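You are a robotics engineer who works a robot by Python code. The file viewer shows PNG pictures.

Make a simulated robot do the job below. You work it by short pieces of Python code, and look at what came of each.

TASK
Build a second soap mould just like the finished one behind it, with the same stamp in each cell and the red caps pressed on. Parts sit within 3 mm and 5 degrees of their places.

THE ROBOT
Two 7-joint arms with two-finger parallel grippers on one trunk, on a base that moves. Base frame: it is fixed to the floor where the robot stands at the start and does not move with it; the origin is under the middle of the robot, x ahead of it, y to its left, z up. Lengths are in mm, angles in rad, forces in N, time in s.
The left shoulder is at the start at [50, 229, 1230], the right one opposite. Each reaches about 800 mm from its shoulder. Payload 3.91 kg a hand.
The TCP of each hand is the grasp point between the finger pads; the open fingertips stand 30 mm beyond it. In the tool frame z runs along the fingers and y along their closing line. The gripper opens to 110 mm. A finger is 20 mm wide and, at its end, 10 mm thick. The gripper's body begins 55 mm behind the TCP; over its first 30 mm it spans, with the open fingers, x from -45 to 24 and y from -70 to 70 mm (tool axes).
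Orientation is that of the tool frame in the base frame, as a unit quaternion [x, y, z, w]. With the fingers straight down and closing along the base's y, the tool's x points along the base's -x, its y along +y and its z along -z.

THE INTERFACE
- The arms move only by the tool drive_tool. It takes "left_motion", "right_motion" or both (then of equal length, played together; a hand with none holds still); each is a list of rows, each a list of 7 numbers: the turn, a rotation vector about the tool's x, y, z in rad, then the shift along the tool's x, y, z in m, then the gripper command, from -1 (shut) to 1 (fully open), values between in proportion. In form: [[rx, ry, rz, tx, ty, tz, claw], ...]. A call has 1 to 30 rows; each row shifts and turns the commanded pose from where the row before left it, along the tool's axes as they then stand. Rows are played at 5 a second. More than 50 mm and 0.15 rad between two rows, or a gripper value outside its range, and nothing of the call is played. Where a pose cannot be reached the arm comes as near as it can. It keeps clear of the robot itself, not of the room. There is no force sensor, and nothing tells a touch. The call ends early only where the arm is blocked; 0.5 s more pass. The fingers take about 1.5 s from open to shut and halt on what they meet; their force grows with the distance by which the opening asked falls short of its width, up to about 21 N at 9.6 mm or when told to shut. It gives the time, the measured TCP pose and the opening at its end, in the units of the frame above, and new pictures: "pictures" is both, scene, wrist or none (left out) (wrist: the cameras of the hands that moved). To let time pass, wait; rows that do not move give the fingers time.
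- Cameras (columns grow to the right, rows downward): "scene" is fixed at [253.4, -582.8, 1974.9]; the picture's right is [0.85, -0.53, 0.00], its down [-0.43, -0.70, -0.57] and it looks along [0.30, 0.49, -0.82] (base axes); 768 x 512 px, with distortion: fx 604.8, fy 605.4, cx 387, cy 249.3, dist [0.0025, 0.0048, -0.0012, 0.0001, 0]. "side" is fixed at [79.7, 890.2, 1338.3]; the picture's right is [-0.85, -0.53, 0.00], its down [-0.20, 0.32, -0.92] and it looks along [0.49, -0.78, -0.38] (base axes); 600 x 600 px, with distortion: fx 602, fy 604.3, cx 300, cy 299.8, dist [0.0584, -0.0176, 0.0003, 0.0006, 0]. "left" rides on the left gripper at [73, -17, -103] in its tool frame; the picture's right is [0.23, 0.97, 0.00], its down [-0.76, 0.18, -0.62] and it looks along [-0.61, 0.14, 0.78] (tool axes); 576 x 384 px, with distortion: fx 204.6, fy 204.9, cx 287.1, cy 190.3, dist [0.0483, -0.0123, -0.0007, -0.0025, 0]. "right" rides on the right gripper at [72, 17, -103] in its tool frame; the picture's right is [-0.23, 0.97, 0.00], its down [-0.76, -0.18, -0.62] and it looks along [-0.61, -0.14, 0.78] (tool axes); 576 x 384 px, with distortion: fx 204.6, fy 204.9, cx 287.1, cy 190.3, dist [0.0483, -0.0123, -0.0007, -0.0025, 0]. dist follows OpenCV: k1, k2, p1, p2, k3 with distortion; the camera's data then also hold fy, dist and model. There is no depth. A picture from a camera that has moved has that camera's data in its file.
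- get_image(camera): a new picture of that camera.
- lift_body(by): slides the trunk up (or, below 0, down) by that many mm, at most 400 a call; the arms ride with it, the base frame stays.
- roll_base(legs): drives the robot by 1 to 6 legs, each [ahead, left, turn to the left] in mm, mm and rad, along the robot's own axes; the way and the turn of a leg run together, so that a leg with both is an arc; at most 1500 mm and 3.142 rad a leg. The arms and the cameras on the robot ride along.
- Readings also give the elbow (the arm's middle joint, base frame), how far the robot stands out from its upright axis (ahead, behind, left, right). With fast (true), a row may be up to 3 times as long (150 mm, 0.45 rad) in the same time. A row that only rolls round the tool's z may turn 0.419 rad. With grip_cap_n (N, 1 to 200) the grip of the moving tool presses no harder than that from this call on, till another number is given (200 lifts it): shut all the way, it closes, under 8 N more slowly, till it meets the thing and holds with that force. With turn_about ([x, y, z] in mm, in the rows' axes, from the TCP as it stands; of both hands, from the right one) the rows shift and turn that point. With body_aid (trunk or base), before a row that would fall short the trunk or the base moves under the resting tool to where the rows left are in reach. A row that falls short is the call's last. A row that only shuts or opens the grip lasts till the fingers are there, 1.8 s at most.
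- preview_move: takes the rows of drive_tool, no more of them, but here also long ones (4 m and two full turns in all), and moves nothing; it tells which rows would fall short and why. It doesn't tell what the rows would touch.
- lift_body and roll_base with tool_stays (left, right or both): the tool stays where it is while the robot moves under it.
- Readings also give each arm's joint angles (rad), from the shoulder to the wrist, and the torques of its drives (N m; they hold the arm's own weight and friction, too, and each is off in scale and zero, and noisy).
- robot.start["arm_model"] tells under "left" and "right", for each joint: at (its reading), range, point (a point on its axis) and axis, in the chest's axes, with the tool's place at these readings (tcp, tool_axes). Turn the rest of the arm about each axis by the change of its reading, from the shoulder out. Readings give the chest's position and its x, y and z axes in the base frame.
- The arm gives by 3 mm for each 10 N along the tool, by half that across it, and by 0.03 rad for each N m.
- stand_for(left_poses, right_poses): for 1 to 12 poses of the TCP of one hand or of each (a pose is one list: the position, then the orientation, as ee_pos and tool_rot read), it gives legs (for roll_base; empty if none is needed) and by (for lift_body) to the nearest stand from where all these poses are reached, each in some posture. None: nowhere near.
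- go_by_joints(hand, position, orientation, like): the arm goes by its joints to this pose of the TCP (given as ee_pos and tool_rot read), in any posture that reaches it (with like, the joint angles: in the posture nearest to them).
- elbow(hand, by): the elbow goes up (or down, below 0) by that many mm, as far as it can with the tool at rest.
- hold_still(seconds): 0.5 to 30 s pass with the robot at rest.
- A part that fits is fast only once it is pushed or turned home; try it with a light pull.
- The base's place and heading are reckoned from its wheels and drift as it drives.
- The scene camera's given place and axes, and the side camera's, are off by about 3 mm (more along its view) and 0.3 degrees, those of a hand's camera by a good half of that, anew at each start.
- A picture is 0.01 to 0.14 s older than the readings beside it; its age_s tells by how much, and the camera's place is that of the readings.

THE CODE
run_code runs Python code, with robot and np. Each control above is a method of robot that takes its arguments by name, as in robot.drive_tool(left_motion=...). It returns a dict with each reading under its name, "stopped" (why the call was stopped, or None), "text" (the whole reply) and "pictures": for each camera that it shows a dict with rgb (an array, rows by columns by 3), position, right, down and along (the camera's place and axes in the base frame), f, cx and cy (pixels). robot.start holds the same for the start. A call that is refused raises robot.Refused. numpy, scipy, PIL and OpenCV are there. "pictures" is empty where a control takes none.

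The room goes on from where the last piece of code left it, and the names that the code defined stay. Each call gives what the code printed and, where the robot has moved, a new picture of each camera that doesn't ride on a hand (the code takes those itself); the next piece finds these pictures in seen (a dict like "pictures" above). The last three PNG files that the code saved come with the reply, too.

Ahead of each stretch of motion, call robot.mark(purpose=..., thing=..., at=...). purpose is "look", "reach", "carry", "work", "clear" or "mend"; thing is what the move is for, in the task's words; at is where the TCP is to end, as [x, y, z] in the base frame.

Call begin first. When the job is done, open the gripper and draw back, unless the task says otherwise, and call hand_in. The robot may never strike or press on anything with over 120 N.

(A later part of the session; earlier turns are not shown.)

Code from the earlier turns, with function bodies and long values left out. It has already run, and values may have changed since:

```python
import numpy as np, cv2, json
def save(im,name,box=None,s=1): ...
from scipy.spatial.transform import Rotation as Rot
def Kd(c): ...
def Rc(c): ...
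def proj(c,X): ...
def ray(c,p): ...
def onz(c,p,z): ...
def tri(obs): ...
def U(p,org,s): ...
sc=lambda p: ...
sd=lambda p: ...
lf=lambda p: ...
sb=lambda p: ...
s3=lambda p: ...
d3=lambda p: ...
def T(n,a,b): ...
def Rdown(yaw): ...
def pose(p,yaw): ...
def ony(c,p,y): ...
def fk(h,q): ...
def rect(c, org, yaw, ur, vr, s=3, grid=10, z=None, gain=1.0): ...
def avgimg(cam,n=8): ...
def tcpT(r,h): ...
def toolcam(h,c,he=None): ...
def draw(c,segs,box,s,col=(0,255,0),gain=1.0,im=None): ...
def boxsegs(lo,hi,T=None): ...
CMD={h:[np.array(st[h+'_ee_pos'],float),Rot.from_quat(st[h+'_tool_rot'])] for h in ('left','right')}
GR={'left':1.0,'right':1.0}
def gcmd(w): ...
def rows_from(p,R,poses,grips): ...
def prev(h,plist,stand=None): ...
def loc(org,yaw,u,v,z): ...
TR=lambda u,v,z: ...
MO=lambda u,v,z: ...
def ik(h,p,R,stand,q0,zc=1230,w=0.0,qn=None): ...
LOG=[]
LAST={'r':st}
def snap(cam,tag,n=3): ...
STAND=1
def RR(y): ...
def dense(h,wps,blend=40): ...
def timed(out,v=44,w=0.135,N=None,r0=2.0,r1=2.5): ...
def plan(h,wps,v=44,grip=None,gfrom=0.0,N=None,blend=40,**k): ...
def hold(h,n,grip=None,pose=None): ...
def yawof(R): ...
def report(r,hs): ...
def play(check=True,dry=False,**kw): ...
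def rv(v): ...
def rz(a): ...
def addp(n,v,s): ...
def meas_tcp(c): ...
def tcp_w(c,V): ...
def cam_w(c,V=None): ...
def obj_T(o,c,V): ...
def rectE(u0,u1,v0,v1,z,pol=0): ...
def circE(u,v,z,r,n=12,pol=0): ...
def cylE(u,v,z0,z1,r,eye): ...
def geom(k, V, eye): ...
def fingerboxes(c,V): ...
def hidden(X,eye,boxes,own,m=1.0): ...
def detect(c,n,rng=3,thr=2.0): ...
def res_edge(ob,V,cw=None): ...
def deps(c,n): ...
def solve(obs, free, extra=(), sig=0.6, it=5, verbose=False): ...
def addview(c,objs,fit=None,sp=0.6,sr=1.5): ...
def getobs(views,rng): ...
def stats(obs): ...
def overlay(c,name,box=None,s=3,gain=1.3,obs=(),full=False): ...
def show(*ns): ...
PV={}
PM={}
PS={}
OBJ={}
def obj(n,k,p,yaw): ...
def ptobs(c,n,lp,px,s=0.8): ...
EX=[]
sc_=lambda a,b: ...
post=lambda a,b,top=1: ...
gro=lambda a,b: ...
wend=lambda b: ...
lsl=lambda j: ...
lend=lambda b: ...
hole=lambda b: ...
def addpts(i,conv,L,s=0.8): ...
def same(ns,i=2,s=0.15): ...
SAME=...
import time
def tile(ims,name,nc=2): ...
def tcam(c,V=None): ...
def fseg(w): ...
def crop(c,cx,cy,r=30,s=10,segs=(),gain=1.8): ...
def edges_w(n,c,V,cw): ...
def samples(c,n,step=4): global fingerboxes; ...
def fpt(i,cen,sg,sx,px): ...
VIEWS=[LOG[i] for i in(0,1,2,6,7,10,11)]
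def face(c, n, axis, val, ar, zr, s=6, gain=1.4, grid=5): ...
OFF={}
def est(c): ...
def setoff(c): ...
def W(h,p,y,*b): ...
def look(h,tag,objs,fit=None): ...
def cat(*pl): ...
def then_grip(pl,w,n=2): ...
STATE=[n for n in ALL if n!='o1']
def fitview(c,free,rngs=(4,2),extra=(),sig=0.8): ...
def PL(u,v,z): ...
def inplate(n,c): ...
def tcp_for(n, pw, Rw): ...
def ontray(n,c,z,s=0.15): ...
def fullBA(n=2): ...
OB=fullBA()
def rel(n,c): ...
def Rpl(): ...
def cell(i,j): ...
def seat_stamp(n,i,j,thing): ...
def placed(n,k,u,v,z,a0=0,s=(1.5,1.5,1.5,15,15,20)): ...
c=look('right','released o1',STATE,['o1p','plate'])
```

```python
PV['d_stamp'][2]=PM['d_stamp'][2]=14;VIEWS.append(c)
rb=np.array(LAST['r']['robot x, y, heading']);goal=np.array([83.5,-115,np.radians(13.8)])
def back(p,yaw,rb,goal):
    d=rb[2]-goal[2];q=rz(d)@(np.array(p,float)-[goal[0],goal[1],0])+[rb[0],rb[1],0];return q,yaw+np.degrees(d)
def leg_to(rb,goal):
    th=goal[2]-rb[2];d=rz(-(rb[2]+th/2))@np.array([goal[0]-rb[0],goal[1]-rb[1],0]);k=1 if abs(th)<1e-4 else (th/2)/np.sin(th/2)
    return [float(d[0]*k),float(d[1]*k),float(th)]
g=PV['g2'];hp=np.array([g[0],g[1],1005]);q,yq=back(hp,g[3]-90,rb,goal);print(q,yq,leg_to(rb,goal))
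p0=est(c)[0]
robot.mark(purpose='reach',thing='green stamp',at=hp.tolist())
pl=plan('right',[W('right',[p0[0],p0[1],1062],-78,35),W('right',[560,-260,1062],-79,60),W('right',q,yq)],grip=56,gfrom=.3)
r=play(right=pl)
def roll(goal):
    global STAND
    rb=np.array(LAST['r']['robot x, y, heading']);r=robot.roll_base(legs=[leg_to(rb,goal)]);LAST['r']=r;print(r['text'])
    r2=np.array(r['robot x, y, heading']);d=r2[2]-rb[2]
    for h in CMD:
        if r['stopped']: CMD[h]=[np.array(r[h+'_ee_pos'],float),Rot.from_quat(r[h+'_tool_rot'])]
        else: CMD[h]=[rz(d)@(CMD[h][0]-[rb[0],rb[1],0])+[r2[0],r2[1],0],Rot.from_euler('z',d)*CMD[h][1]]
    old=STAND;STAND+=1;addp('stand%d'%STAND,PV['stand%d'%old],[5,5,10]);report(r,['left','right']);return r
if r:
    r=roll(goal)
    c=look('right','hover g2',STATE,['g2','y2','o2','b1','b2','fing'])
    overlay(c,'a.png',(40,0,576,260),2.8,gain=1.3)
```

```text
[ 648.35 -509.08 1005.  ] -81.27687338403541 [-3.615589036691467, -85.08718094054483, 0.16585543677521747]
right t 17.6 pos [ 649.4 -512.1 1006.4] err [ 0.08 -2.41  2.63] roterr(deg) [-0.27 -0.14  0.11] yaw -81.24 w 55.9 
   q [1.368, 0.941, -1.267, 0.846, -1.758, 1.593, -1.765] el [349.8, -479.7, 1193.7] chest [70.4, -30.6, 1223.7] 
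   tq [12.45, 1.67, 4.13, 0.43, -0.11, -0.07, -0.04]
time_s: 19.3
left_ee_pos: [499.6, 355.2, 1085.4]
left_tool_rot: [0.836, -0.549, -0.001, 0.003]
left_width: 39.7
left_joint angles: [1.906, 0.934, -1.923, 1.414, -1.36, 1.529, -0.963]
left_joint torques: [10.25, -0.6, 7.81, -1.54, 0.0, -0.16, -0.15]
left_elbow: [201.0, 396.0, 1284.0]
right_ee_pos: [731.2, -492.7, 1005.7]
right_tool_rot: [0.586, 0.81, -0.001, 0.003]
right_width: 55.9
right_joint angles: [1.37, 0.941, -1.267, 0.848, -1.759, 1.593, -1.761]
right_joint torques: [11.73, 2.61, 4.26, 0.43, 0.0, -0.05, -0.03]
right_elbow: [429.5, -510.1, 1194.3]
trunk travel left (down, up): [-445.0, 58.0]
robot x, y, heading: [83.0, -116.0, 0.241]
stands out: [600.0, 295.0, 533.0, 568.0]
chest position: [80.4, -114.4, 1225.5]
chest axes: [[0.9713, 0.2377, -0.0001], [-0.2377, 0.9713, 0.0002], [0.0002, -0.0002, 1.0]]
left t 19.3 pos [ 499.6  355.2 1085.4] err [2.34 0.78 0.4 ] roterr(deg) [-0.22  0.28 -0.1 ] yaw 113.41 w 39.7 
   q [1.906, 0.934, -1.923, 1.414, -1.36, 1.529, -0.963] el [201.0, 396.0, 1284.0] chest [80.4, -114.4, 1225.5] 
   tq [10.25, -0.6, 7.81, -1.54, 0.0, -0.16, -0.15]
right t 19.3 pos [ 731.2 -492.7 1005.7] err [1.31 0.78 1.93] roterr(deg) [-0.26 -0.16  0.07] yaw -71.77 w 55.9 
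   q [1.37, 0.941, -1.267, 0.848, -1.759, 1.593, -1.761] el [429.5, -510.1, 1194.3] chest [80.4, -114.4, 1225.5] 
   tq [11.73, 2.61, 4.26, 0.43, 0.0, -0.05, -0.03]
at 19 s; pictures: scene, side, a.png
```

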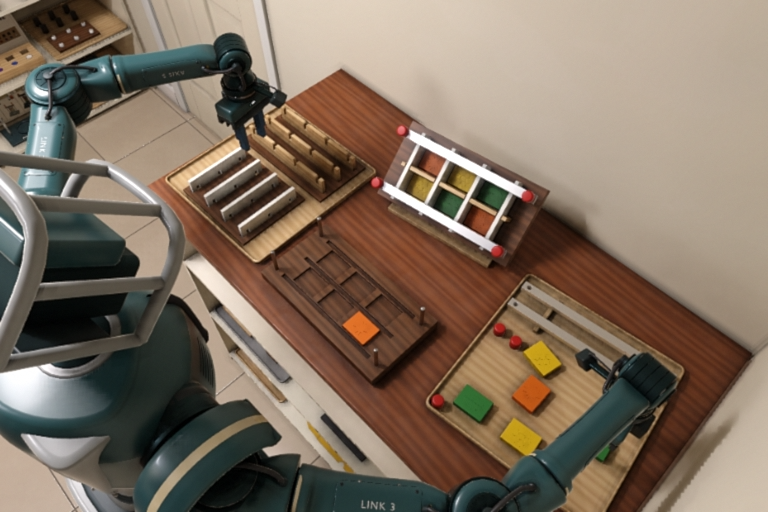

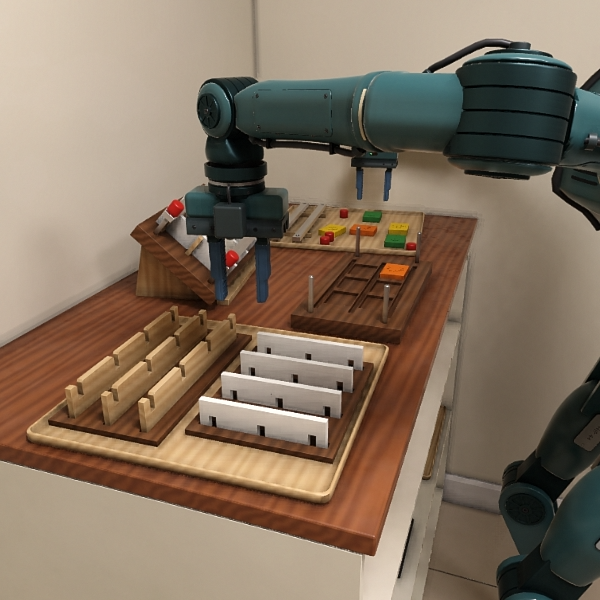

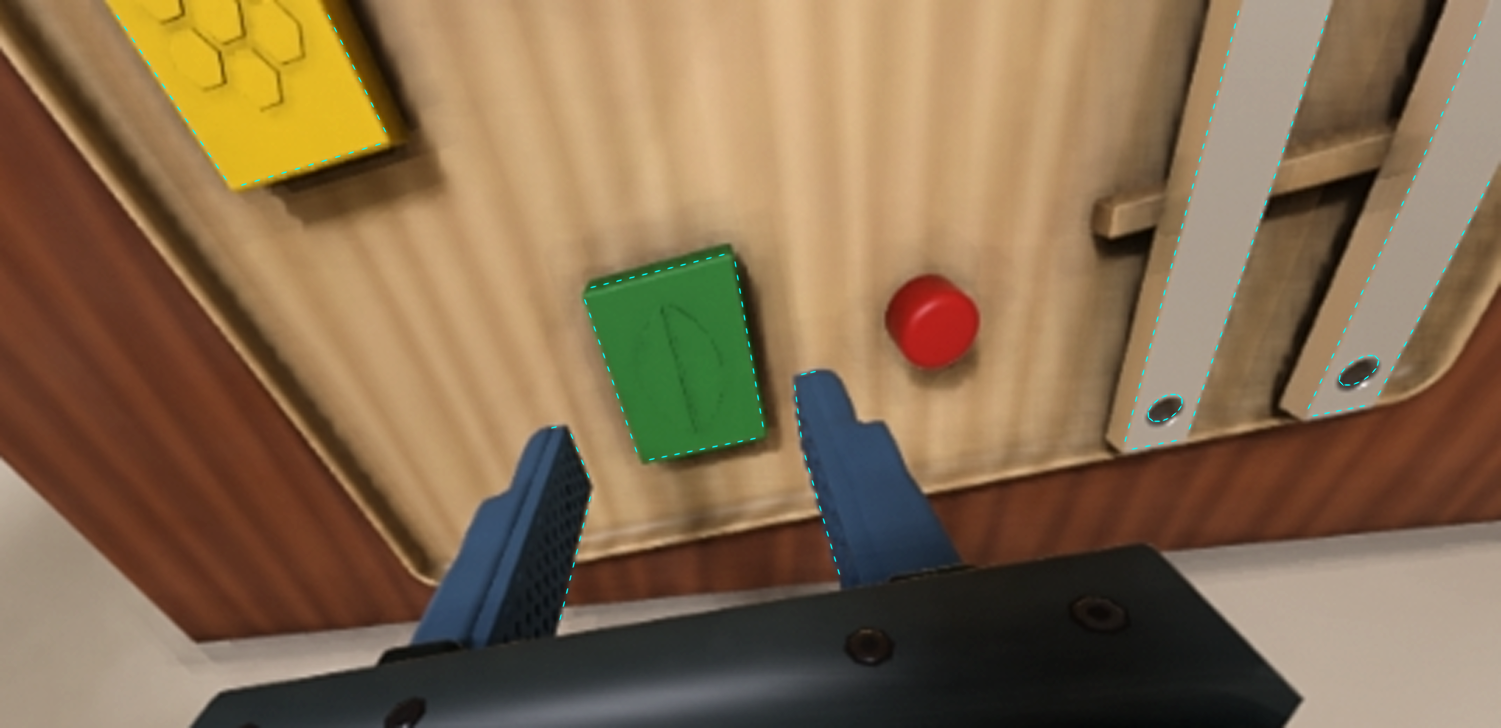

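```python
print(c['id']);fitview(c,['g2','stand2','y2','b1','b2'],extra=[]) if False else None
fitview(c,['stand2'],rngs=(3,));VIEWS.append(c);OB=fullBA(1);stats([o for o in OB if o['c'] is c]);show('g2','stand2','v%d'%c['id'],'b1','b2','d_bar');setoff(c)
def near_fit(c):
    return [n for n in STATE if OBJ[n]['k'] in('stamp','bar') and not OBJ[n].get('on')]
def grab_stamp(n,thing,y=None,a0=90):
    g=PV[n];tp=np.array([g[0],g[1],g[2]-6.3+30]);y=g[3]-90 if y is None else y
    robot.mark(purpose='reach',thing=thing,at=tp.tolist())
    pl=plan('right',[W('right',tp+[0,0,20],y),W('right',tp,y)],v=22,blend=15)
    r=play(right=then_grip(pl,32,2))
    if not r: return
    STATE.remove(n);h=n+'h';OBJ[h]=dict(k='stamp',p=h,held=True,a0=a0);addp(h,[0,0,24,0,0,0],[3,1,2,20,20,30])
    c=look('right','grip '+n,STATE+[h],[h]+near_fit(None));EX.append(ontray(h,c,n))
    fitview(c,[h],extra=EX[-1:]);VIEWS.append(c);setoff(c);return c
def carry_stamp(n,i,j,thing,c):
    h=n+'h';p0,R0_=est(c);u,v=cell(i,j);tp,R=tcp_for(h,PL(u,v,20),Rpl())
    robot.mark(purpose='carry',thing=thing,at=(tp-[0,0,12]).tolist())
    r=play(right=plan('right',[W('right',[p0[0],p0[1],1062],R0_,70),W('right',[tp[0],tp[1],1066],R,45),W('right',tp,R)]))
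    if not r: return
    c=look('right','hover pocket '+n,STATE+[h],[h,'plate'])
    old=PV[h].copy();PM[h]=old.copy();PS[h]=np.array([.5,.3,.2,5,5,10])
    fitview(c,[h,'stand%d'%STAND] if STAND not in REG else [h],rngs=(5,3,2));REG.add(STAND);PS[h]=np.array([3,1,2,20,20,30.]);VIEWS.append(c)
    print('target',u,v);rel(h,c);setoff(c);overlay(c,'a.png',(140,0,480,220),4,gain=1.6);return c
REG={1}
c=grab_stamp('g2','green stamp')
if c is not None and 42<c['w']<45: c=carry_stamp('g2',1,-1,'green stamp',c)
```

```text
15
(15, 'right') g2:56/0.30 y2:44/0.22 b1:98/0.09 b2:79/0.10 fing:40/0.24
v15 [-0.01  0.01 -0.42  0.28 -0.1   0.02] +- [0.6  0.6  0.12 1.22 0.81 1.47]
stand2 [-0.39  0.59  0.47] +- [0.99 0.72 1.62]
BA s 3.619969129562378
(15, 'right') g2:56/0.09 y2:46/0.15 b1:97/0.07 b2:80/0.08 fing:40/0.16
g2 [ 729.17 -491.92  937.66   19.06] +- [0.57 0.67 0.68 0.42]
stand2 [-0.3   0.9  -0.34] +- [1.3  0.98 2.29]
v15 [-0.    0.01 -0.28 -0.02 -0.25 -0.01] +- [0.6  0.6  0.37 1.37 1.26 1.47]
b1 [ 828.55 -350.63  945.07   19.23] +- [0.64 0.54 0.79 0.08]
b2 [ 875.94 -335.04  945.07   19.27] +- [0.75 0.61 0.78 0.1 ]
d_bar [ 17.9  319.87  10.   146.69   4.63] +- [0.09 0.84 1.   0.31 0.13]
right cmd-true [-0.75 -1.65 -2.71] [ 0.27  0.19 -0.05]
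right t 21.4 pos [ 731.3 -492.3  960.5] err [2.87 1.27 1.85] roterr(deg) [-0.29 -0.04  0.21] yaw -70.78 w 43.1 
   q [1.288, 0.916, -1.271, 0.803, -1.744, 1.506, -1.798] el [431.8, -506.8, 1174.5] chest [80.3, -114.5, 1225.5] 
   tq [12.41, 3.61, 4.14, 0.24, -0.05, 0.03, 0.0]
(16, 'right') g2h:45/0.10 y2:59/0.11 b1:105/0.11 b2:8/0.13
v16 [-0.83 -0.39 -0.02 -0.03 -0.44 -1.34] +- [0.11 0.08 0.09 1.14 0.89 0.67]
g2h [ 0.18 -0.17 23.45 -2.02 -0.3  -6.37] +- [0.13 0.17 0.16 3.09 2.9  6.32]
right cmd-true [-1.04 -1.63 -2.44] [ 0.3   0.09 -0.09]
right t 24.9 pos [552.7 -87.8 984.2] err [ 0.58  0.48 -2.22] roterr(deg) [-0.23 -0.08  0.22] yaw -77.66 w 43.1 
   q [1.339, 0.478, -1.426, 1.66, -1.77, 1.625, -0.384] el [483.4, -379.7, 1160.3] chest [80.6, -114.5, 1224.7] 
   tq [12.85, 0.3, 6.08, 0.68, -0.14, -0.11, -0.05]
(17, 'right') g2h:45/0.13 plate:418/0.14
v17 [-0.01 -0.    0.5   0.14 -0.24  0.01] +- [0.6  0.6  0.14 1.31 1.24 1.48]
g2h [ 0.19 -0.1  23.41 -1.98 -0.5  -6.84] +- [0.13 0.15 0.18 4.86 4.25 5.64]
stand2 [-0.87 -0.07  0.04] +- [0.61 0.61 1.84]
target 29.943068877550008 -73.78224188074476
g2h in plate [ 28.53 -74.81  15.87] rot deg [-0.   -0.06  0.18]
right cmd-true [ 0.2  -0.27  1.73] [ 0.28  0.12 -0.25]
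at 25 s; pictures: scene, side, a.png
```

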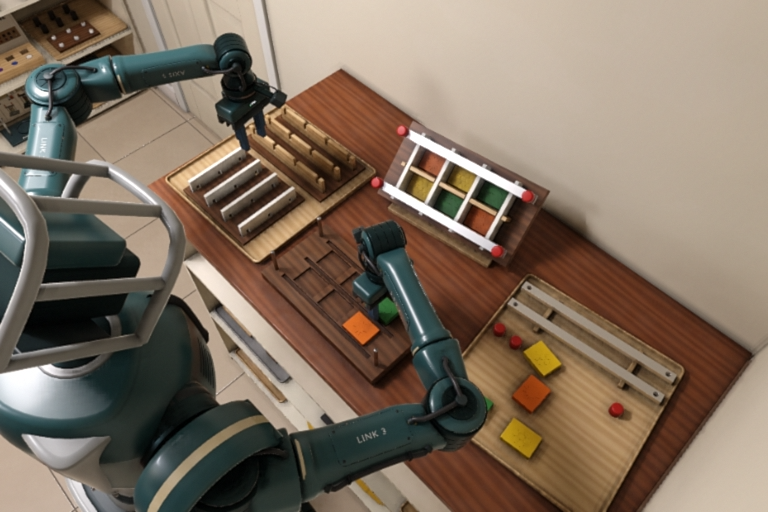

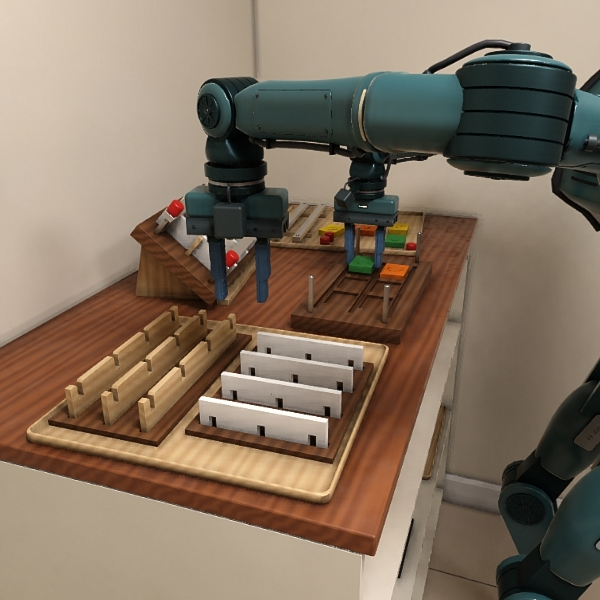

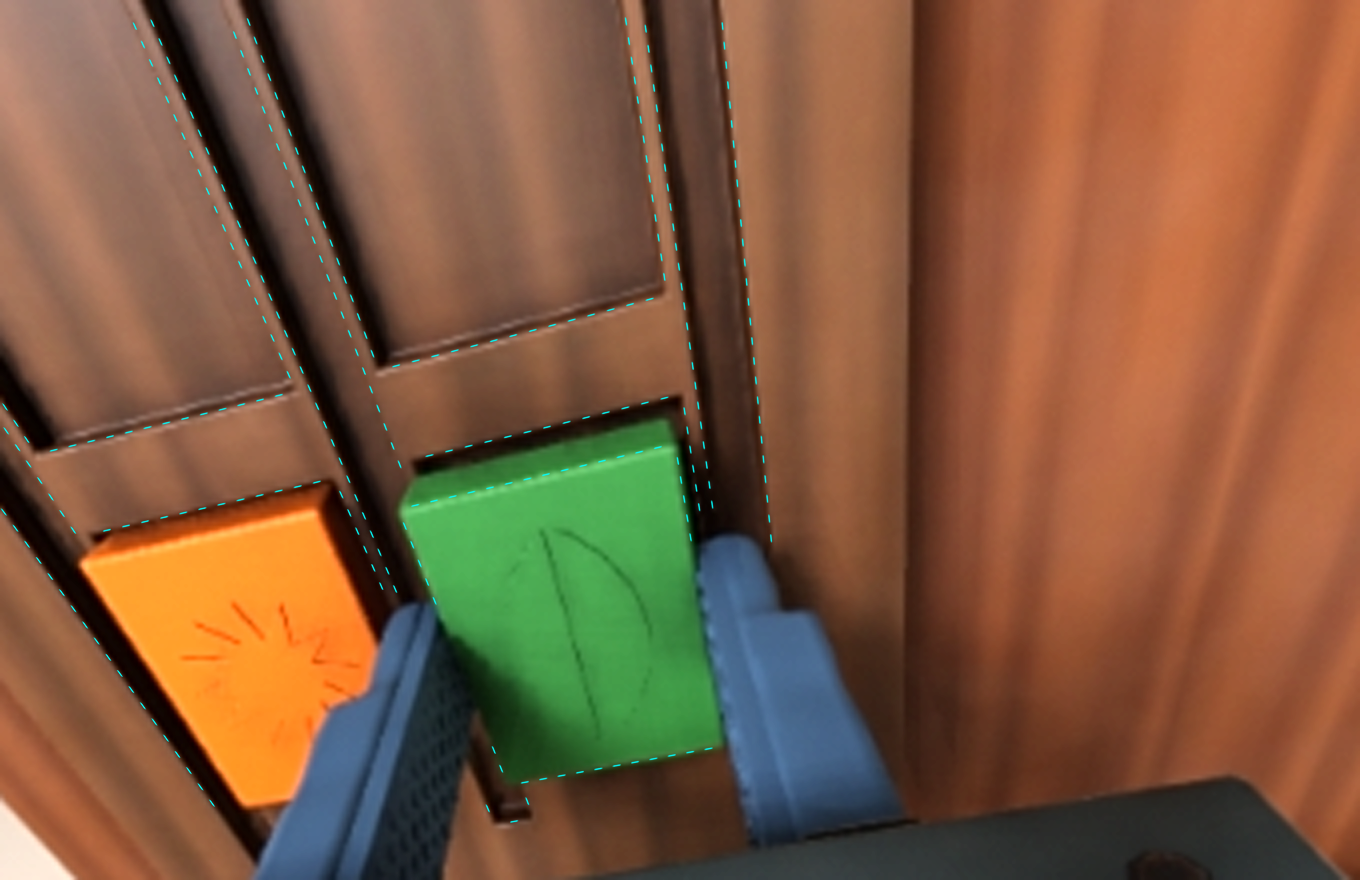

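```python
OFFS={'tray':(np.array([-0.9,-1.6,-2.0]),OFF['right'][1])}
def seat_stamp(n,i,j,thing,c):
    h=n+'h';u,v=cell(i,j);z0=inplate(h,c)[0][2];OFFS['mould']=OFF['right']
    zs=[min(z0,max(16.0,z0-5))]
    while zs[-1]>12.5: zs.append(zs[-1]-4.5)
    zs+=[7.9,7.9]
    ps=[W('right',*tcp_for(h,PL(u,v,z),Rpl())) for z in zs]
    robot.mark(purpose='carry',thing=thing,at=ps[-1][0].tolist())
    r=play(right=then_grip((ps,[GR['right']]*len(ps)),49,1))
    if not r: return
    placed(n+'p','stamp',u,v,8)
    c=look('right','released '+n,STATE,[n+'p','plate']);fitview(c,[n+'p']);VIEWS.append(c);setoff(c);overlay(c,'b.png',(140,0,480,220),4,gain=1.6)
    v_=PV[n+'p'];c['ok']=abs(v_[2]-8)<1.2 and np.abs(v_[3:5]).max()<30;return c
def reach_stamp(n,thing,c,y=None):
    p0,R0_=est(c);g=PV[n];hp=np.array([g[0],g[1],995]);y=g[3]-90 if y is None else y
    a=W('right',[p0[0],p0[1],1060],R0_,35);OFF['right']=OFFS['tray']
    d=hp-p0;d[2]=0;k=hp-d/np.linalg.norm(d)*25;k[2]=1060
    robot.mark(purpose='reach',thing=thing,at=(hp-[0,0,34]).tolist())
    r=play(right=plan('right',[a,W('right',k,y,60),W('right',hp,y)],grip=55,gfrom=.3))
    if not r: return
    c=look('right','hover '+n,STATE,near_fit(None)+['fing']);fitview(c,[n],extra=SAME[:1]);VIEWS.append(c);setoff(c);OFFS['tray']=OFF['right']
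    overlay(c,'a.png',(80,0,576,260),2.5);return c
c=seat_stamp('g2',1,-1,'green stamp',c)
if c is not None and c['ok']: c=reach_stamp('y2','yellow stamp',c)
```

```text
right t 26.2 pos [553.6 -86.2 976.2] err [ 0.3   0.76 -2.26] roterr(deg) [-0.38 -0.16  0.4 ] yaw -77.66 w 48.9 
   q [1.33, 0.471, -1.435, 1.644, -1.782, 1.613, -0.391] el [484.1, -377.0, 1156.9] chest [80.6, -114.5, 1224.7] 
   tq [12.62, -0.1, 6.17, 0.6, -0.08, 0.0, -0.02]
(18, 'right') g2p:67/0.06 plate:418/0.14
v18 [ 0.72  0.31  0.18  0.4  -0.81  0.28] +- [0.07 0.09 0.14 1.24 1.19 0.9 ]
g2p [ 30.5  -73.55   7.52  -0.47   0.2    0.73] +- [ 0.13  0.24  0.48  8.3  12.07  5.23]
right cmd-true [-0.48 -0.51  1.34] [ 0.32  0.2  -0.36]
right t 29.2 pos [ 625.6 -423.6  995. ] err [0.95 0.44 2.  ] roterr(deg) [-0.18 -0.21  0.16] yaw -71.04 w 55.1 
   q [1.276, 1.234, -1.326, 1.595, -1.669, 1.534, -1.309] el [365.5, -575.6, 1196.2] chest [81.0, -114.2, 1226.3] 
   tq [8.83, 3.59, 6.31, 0.46, -0.14, -0.02, 0.04]
(19, 'right') o2:83/0.41 g1:28/0.44 y1:45/0.38 y2:58/0.10 b1:69/0.09 b2:12/0.22 fing:40/0.21
v19 [ 1.28  0.54  0.34  2.15 -0.2   0.56] +- [0.11 0.1  0.2  1.09 0.9  0.62]
y2 [ 626.09 -422.74  937.7    19.43] +- [0.15 0.17 0.15 0.35]
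right cmd-true [-1.28 -0.47 -1.96] [ 0.02  0.28 -0.13]
at 29 s; pictures: scene, side, b.png, a.png
```

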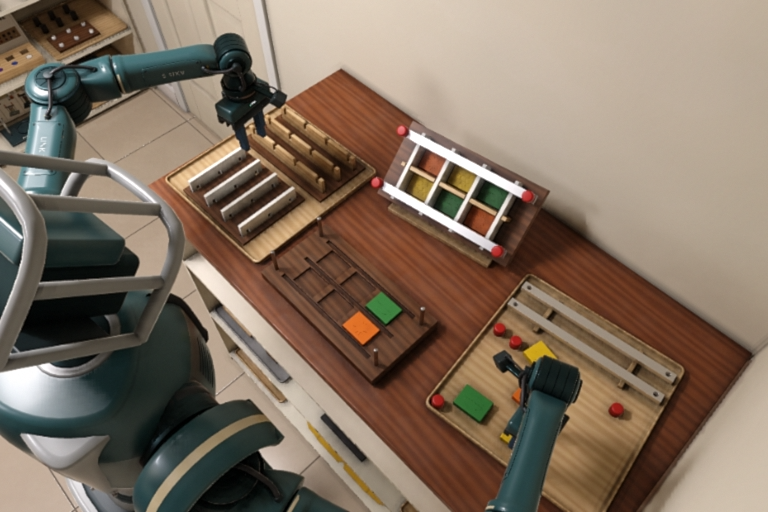

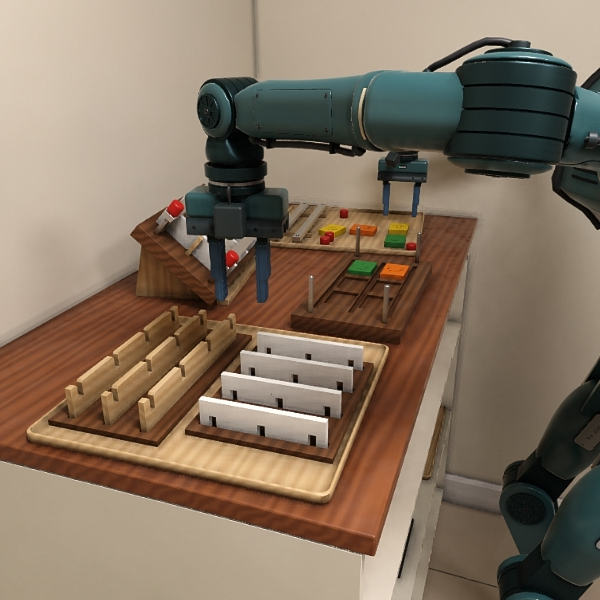

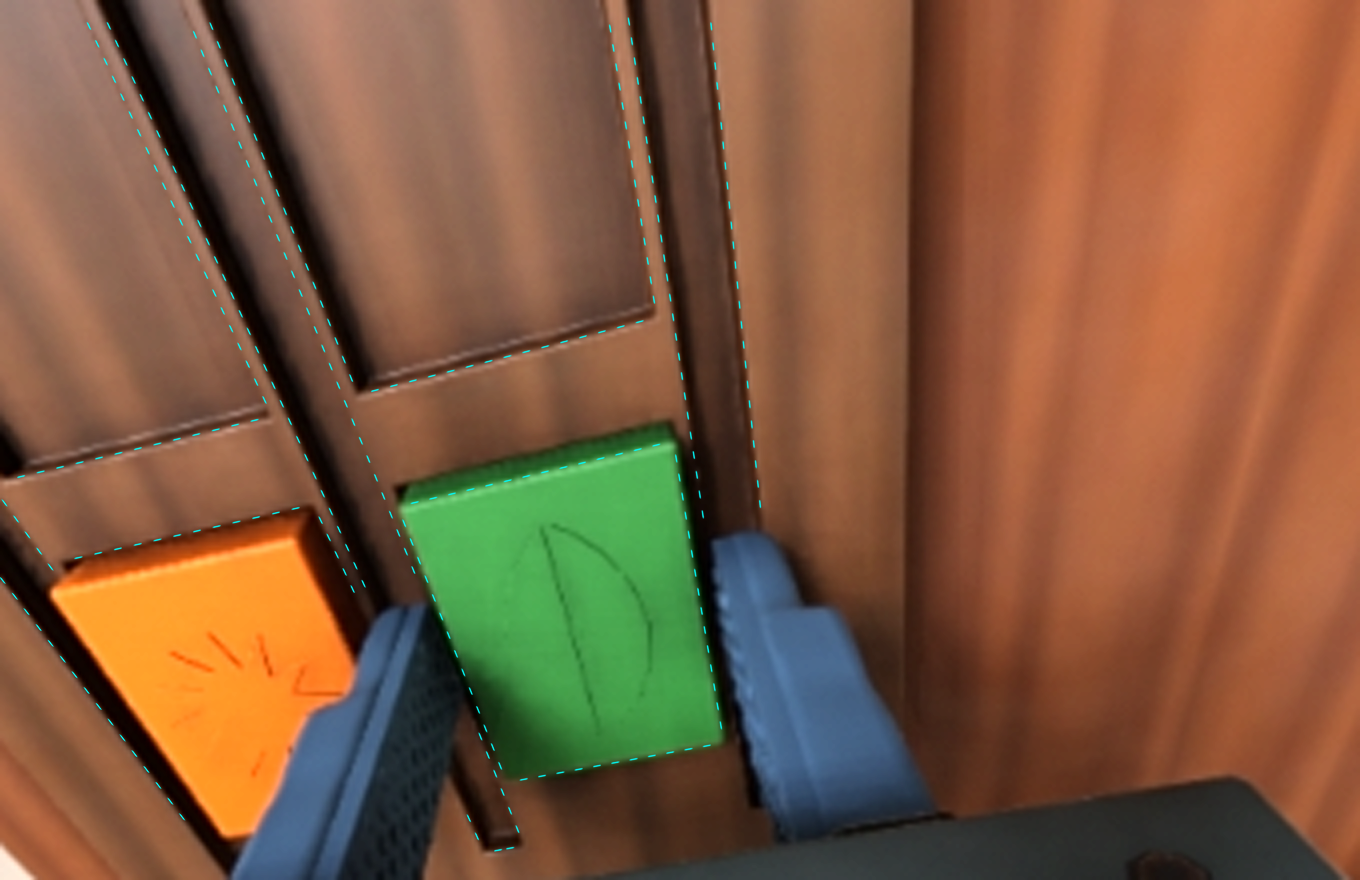

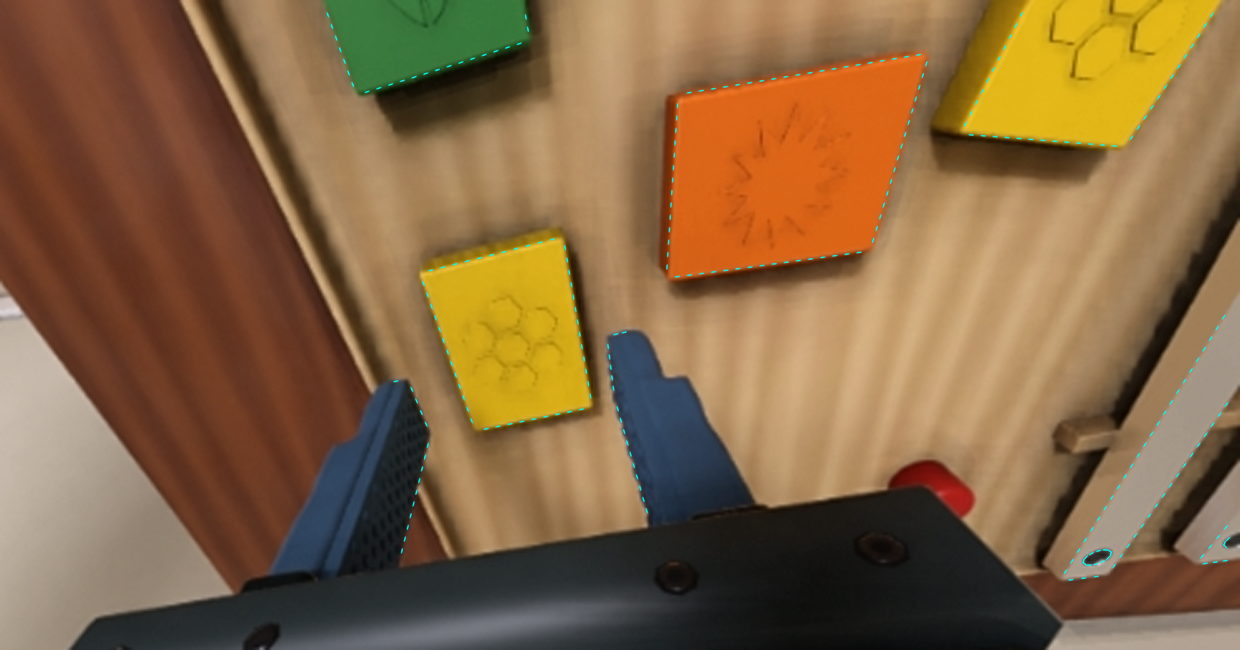

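```python
def carry_stamp(n,i,j,thing,c):
    h=n+'h';p0,R0_=est(c);u,v=cell(i,j);tp,R=tcp_for(h,PL(u,v,22),Rpl())
    robot.mark(purpose='carry',thing=thing,at=(tp-[0,0,14]).tolist())
    a=W('right',[p0[0],p0[1],1062],R0_,70);OFF['right']=OFFS['mould']
    r=play(right=plan('right',[a,W('right',[tp[0],tp[1],1066],R,45),W('right',tp,R)]))
    if not r: return
    c=look('right','hover pocket '+n,STATE+[h],[h,'plate']+[m for m in STATE if OBJ[m].get('on')])
    old=PV[h].copy();PM[h]=old.copy();PS[h]=np.array([.5,.3,.2,5,5,10])
    fitview(c,[h],rngs=(5,3,2));PS[h]=np.array([3,1,2,20,20,30.]);VIEWS.append(c)
    print('target',u,v);p,_=rel(h,c);setoff(c);overlay(c,'a.png',(140,0,480,220),4,gain=1.6);return c
c=grab_stamp('y2','yellow stamp')
if c is not None and 42<c['w']<45: c=carry_stamp('y2',1,0,'yellow stamp',c)
```

```text
right t 31.2 pos [ 627.  -422.6  961.3] err [2.19 0.61 1.87] roterr(deg) [-0.36 -0.18  0.09] yaw -70.62 w 42.9 
   q [1.216, 1.211, -1.349, 1.569, -1.696, 1.464, -1.318] el [366.7, -570.5, 1186.9] chest [81.0, -114.1, 1226.3] 
   tq [8.66, 3.89, 5.69, 0.16, -0.08, 0.02, -0.03]
(20, 'right') y2h:45/0.10 o2:103/0.45 g1:35/0.17 y1:34/0.79 b1:40/0.08
v20 [ 0.45  0.51  0.22  2.2   0.4  -0.69] +- [0.08 0.06 0.15 1.15 0.86 0.57]
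y2h [ 0.28 -0.04 23.88 -2.62  2.99 -4.02] +- [0.13 0.18 0.2  3.1  2.88 6.65]
right cmd-true [-1.2  -0.86 -2.16] [ 0.23  0.19 -0.  ]
right t 34.6 pos [538.5 -13.5 990.4] err [ 1.3   1.46 -2.62] roterr(deg) [-0.26 -0.08  0.24] yaw -77.66 w 42.9 
   q [1.384, 0.251, -1.45, 1.503, -1.756, 1.632, -0.312] el [488.2, -308.2, 1167.3] chest [80.1, -113.6, 1220.9] 
   tq [13.13, -0.2, 6.24, 0.91, -0.11, -0.04, 0.02]
(21, 'right') y2h:45/0.13 plate:440/0.11 g2p:6/0.06
v21 [ 0.39  0.26  0.28  0.71 -0.   -0.12] +- [0.08 0.1  0.15 1.25 1.24 0.84]
y2h [ 0.29 -0.15 23.78 -1.82  1.46 -1.02] +- [0.13 0.15 0.18 4.84 4.23 5.42]
target 29.943068877550008 0.0
y2h in plate [30.33  1.5  22.14] rot deg [ 0.05 -0.02 -0.13]
right cmd-true [ 0.05 -1.78  1.68] [ 0.13  0.15 -0.29]
at 35 s; pictures: scene, side, a.png
```

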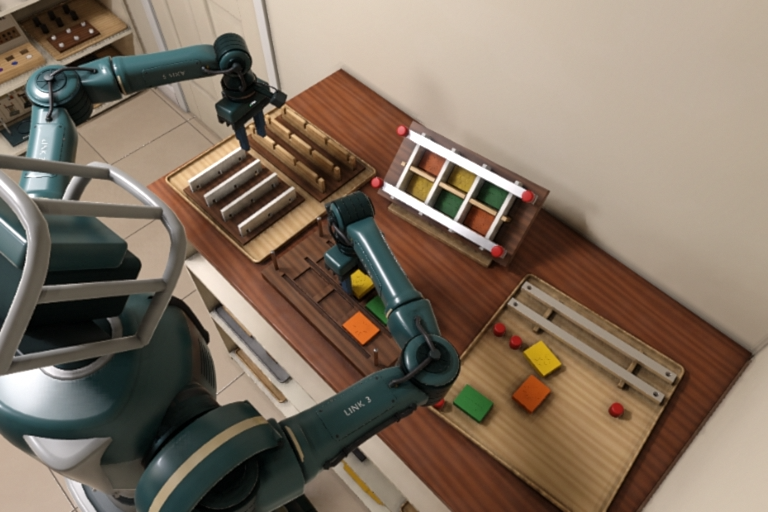

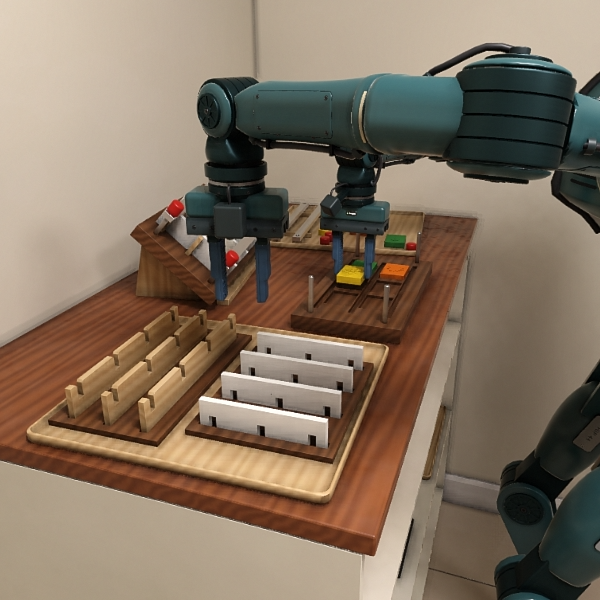

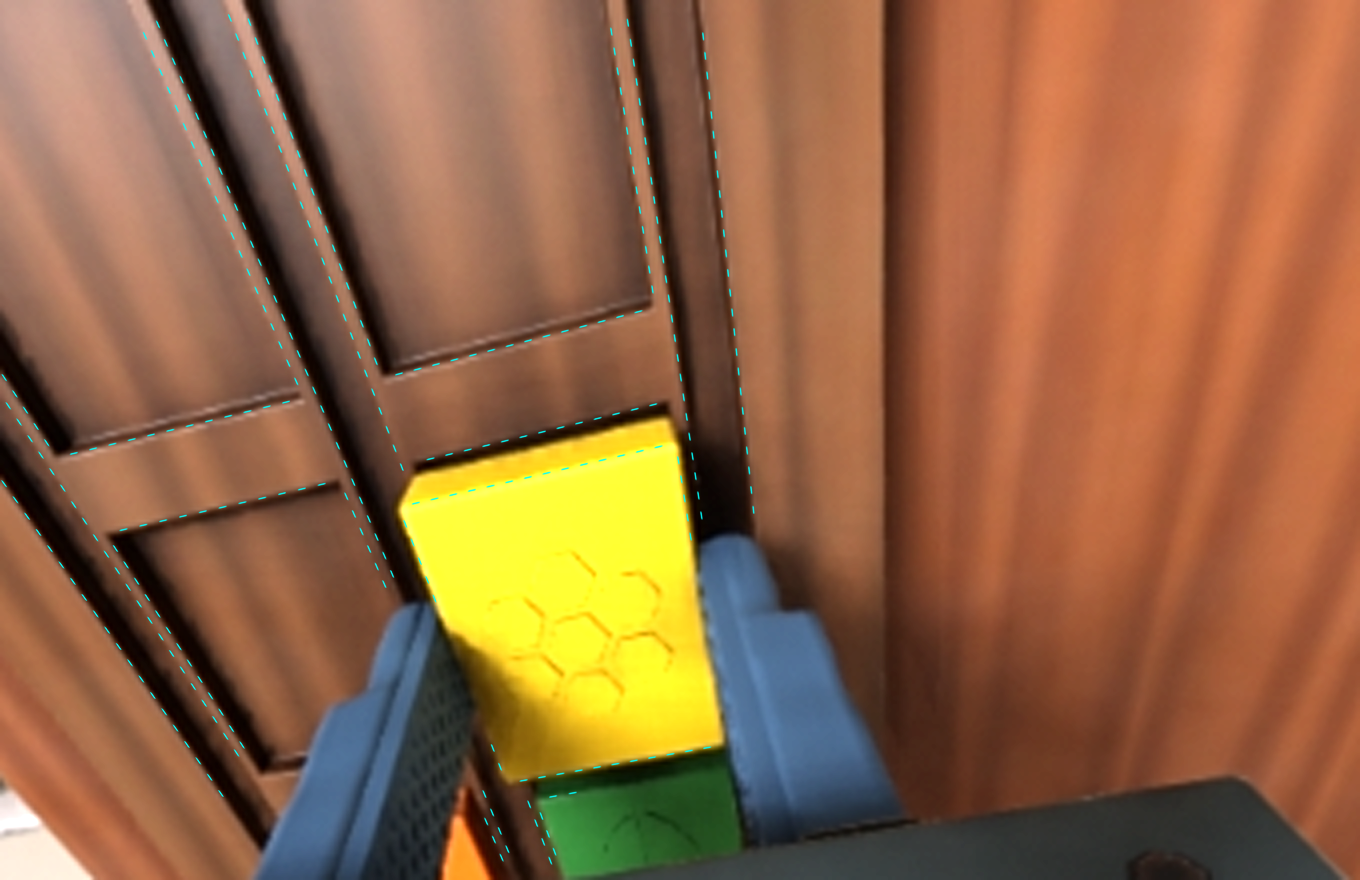

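```python
c=seat_stamp('y2',1,0,'yellow stamp',c)
if c is not None and c['ok']: c=reach_stamp('g1','green stamp',c)
```

```text
right t 36.2 pos [536.9 -16.5 976.1] err [-0.25 -0.01 -2.68] roterr(deg) [-0.21 -0.09  0.12] yaw -77.66 w 48.9 
   q [1.344, 0.255, -1.471, 1.494, -1.792, 1.597, -0.323] el [485.8, -312.5, 1163.1] chest [80.5, -114.4, 1232.1] 
   tq [13.45, -1.26, 5.83, 0.62, -0.05, 0.04, 0.02]
(22, 'right') y2p:67/0.07 plate:460/0.12
v22 [ 1.03  0.74 -0.23  0.98 -0.34 -0.54] +- [0.06 0.09 0.14 1.2  1.17 0.85]
y2p [30.04 -0.56  7.88 -0.54 -0.52 -0.61] +- [ 0.13  0.24  0.47  8.19 11.94  5.12]
right cmd-true [-0.08 -1.05  1.58] [ 0.1   0.17 -0.15]
right t 39.1 pos [ 590.7 -325.7  990.6] err [-0.68  3.12 -2.44] roterr(deg) [-0.26 -0.24  0.28] yaw -70.30 w 55.0 
   q [1.271, 1.112, -1.349, 1.799, -1.71, 1.559, -1.0] el [394.0, -551.3, 1189.8] chest [80.5, -114.4, 1232.1] 
   tq [9.56, 2.74, 6.0, 0.67, -0.17, -0.04, 0.01]
(23, 'right') o2:11/0.18 g1:58/0.13 y1:62/0.23 b1:59/0.06 b2:47/0.07 fing:40/0.16
v23 [ 0.33 -0.58  0.92  0.16  0.34 -0.51] +- [0.29 0.24 0.31 1.15 0.95 1.05]
g1 [ 593.05 -328.59  937.65   19.33] +- [0.31 0.26 0.15 0.37]
right cmd-true [ 0.2  -2.31  1.17] [ 0.24  0.19 -0.21]
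at 39 s; pictures: scene, side, b.png, a.png
```

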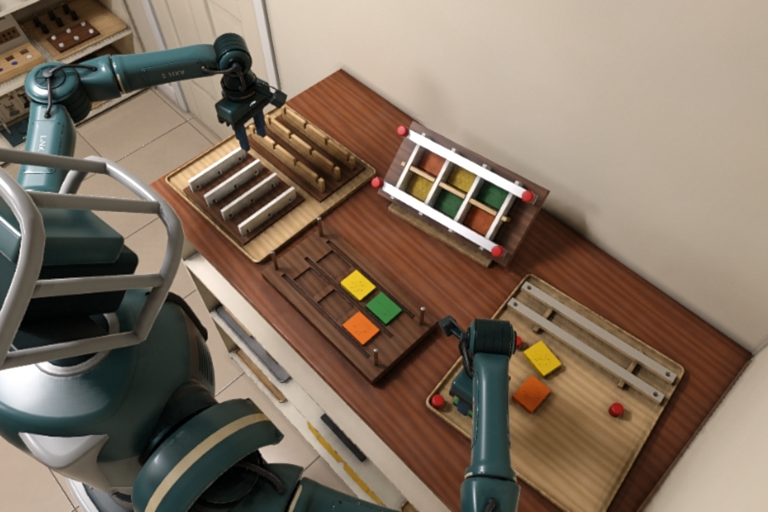

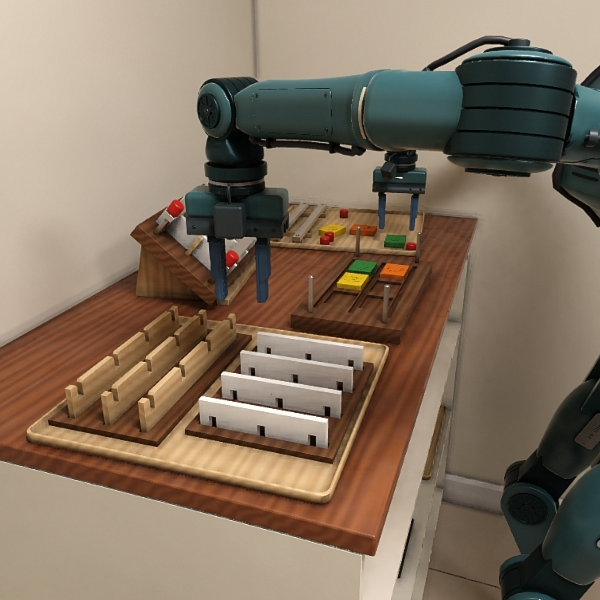

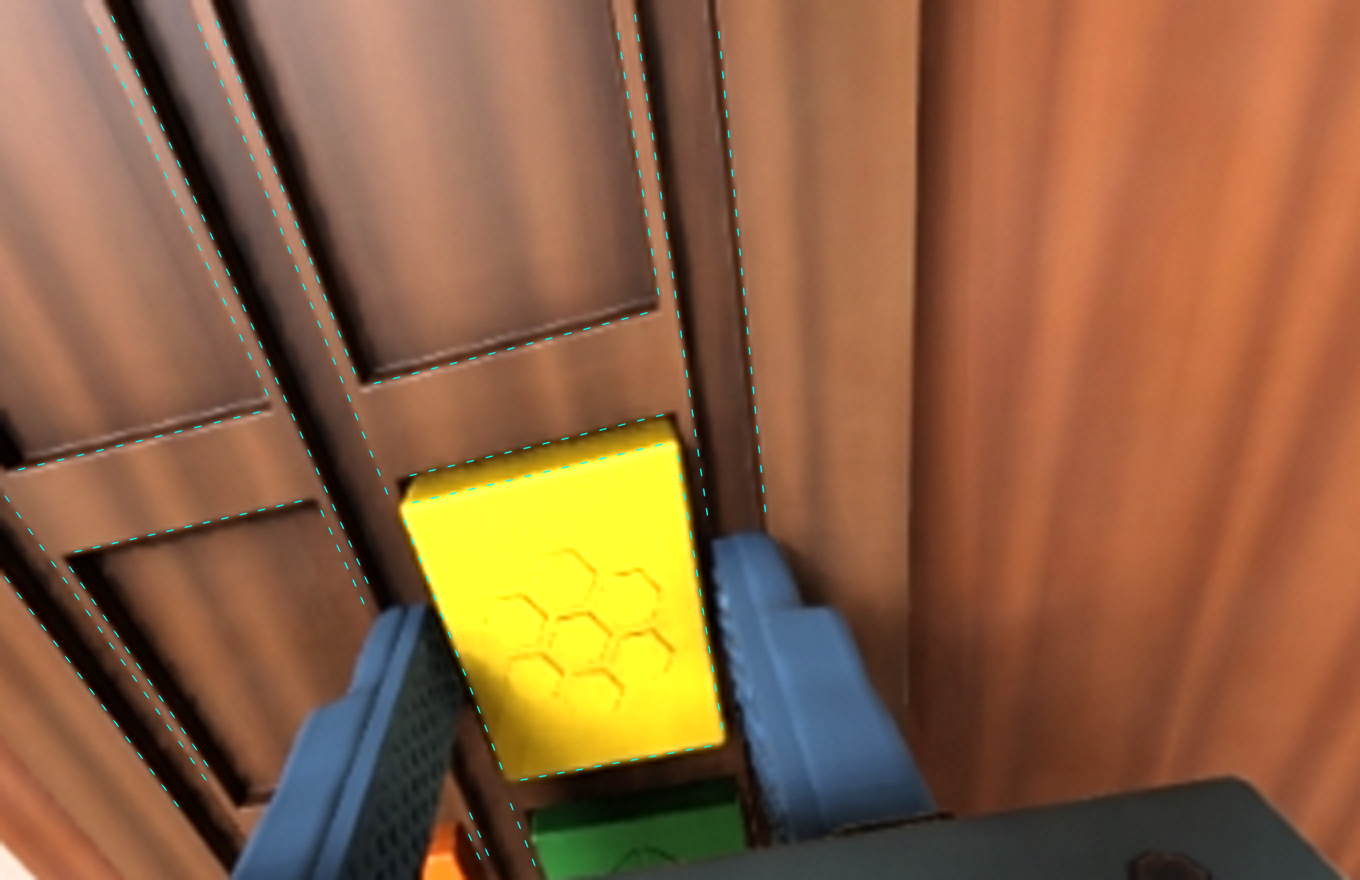

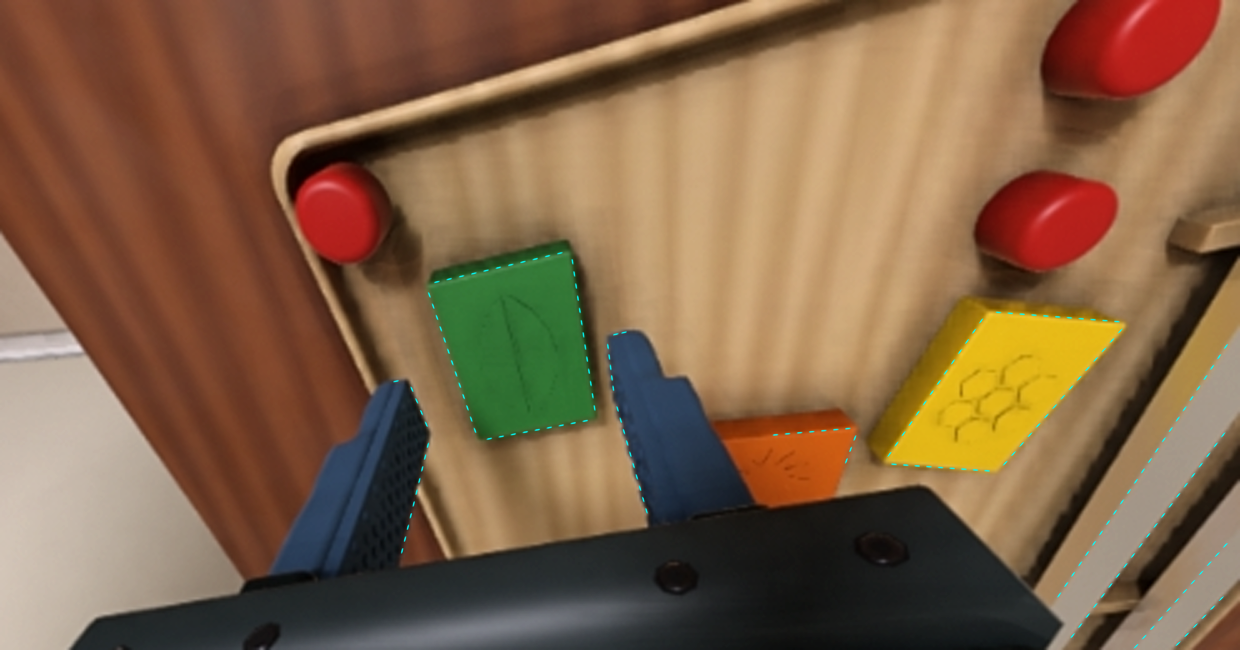

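```python
c=grab_stamp('g1','green stamp')
if c is not None and 42<c['w']<45: c=carry_stamp('g1',-1,0,'green stamp',c)
```

```text
right t 41.2 pos [ 595.3 -329.8  962.6] err [2.05 1.09 0.08] roterr(deg) [-0.49 -0.15  0.  ] yaw -70.88 w 43.0 
   q [1.22, 1.103, -1.368, 1.766, -1.749, 1.494, -1.009] el [392.5, -550.9, 1180.7] chest [80.5, -114.3, 1232.0] 
   tq [9.61, 2.71, 6.05, 0.24, -0.06, 0.08, -0.04]
(24, 'right') g1h:45/0.16 o2:11/0.16 y1:68/0.25 b1:38/0.09 b2:31/0.09
v24 [-0.21  0.28 -0.09 -0.76  2.03  0.64] +- [0.31 0.22 0.29 1.2  0.93 1.02]
g1h [ 0.36 -0.18 25.68 -4.12  5.27 -6.38] +- [0.16 0.18 0.3  3.12 3.02 6.55]
right cmd-true [-0.92 -1.24 -0.76] [0.53 0.03 0.03]
right t 44.2 pos [478.9 -29.3 990.6] err [ 0.12  0.19 -4.18] roterr(deg) [-0.25  0.21  0.17] yaw -77.91 w 43.0 
   q [1.346, 0.305, -1.471, 1.745, -1.77, 1.646, -0.12] el [487.8, -328.1, 1164.3] chest [80.0, -115.0, 1230.8] 
   tq [11.59, -0.13, 6.01, 1.0, -0.11, -0.08, 0.02]
(25, 'right') g1h:46/0.14 plate:355/0.13 o1p:6/0.09 g2p:7/0.29 y2p:58/0.06
v25 [ 0.27  0.07  0.44  0.87 -0.07 -0.78] +- [0.09 0.08 0.12 1.27 1.2  0.74]
g1h [ 1.33 -0.19 25.67 -3.96  3.4  -7.56] +- [0.13 0.15 0.18 4.87 4.29 5.77]
target -29.943068877550008 0.0
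g1h in plate [-30.57  -0.08  20.31] rot deg [-0.13  0.3  -0.06]
right cmd-true [ 0.32 -0.66  3.37] [ 0.22 -0.13 -0.17]
at 44 s; pictures: scene, side, a.png
```

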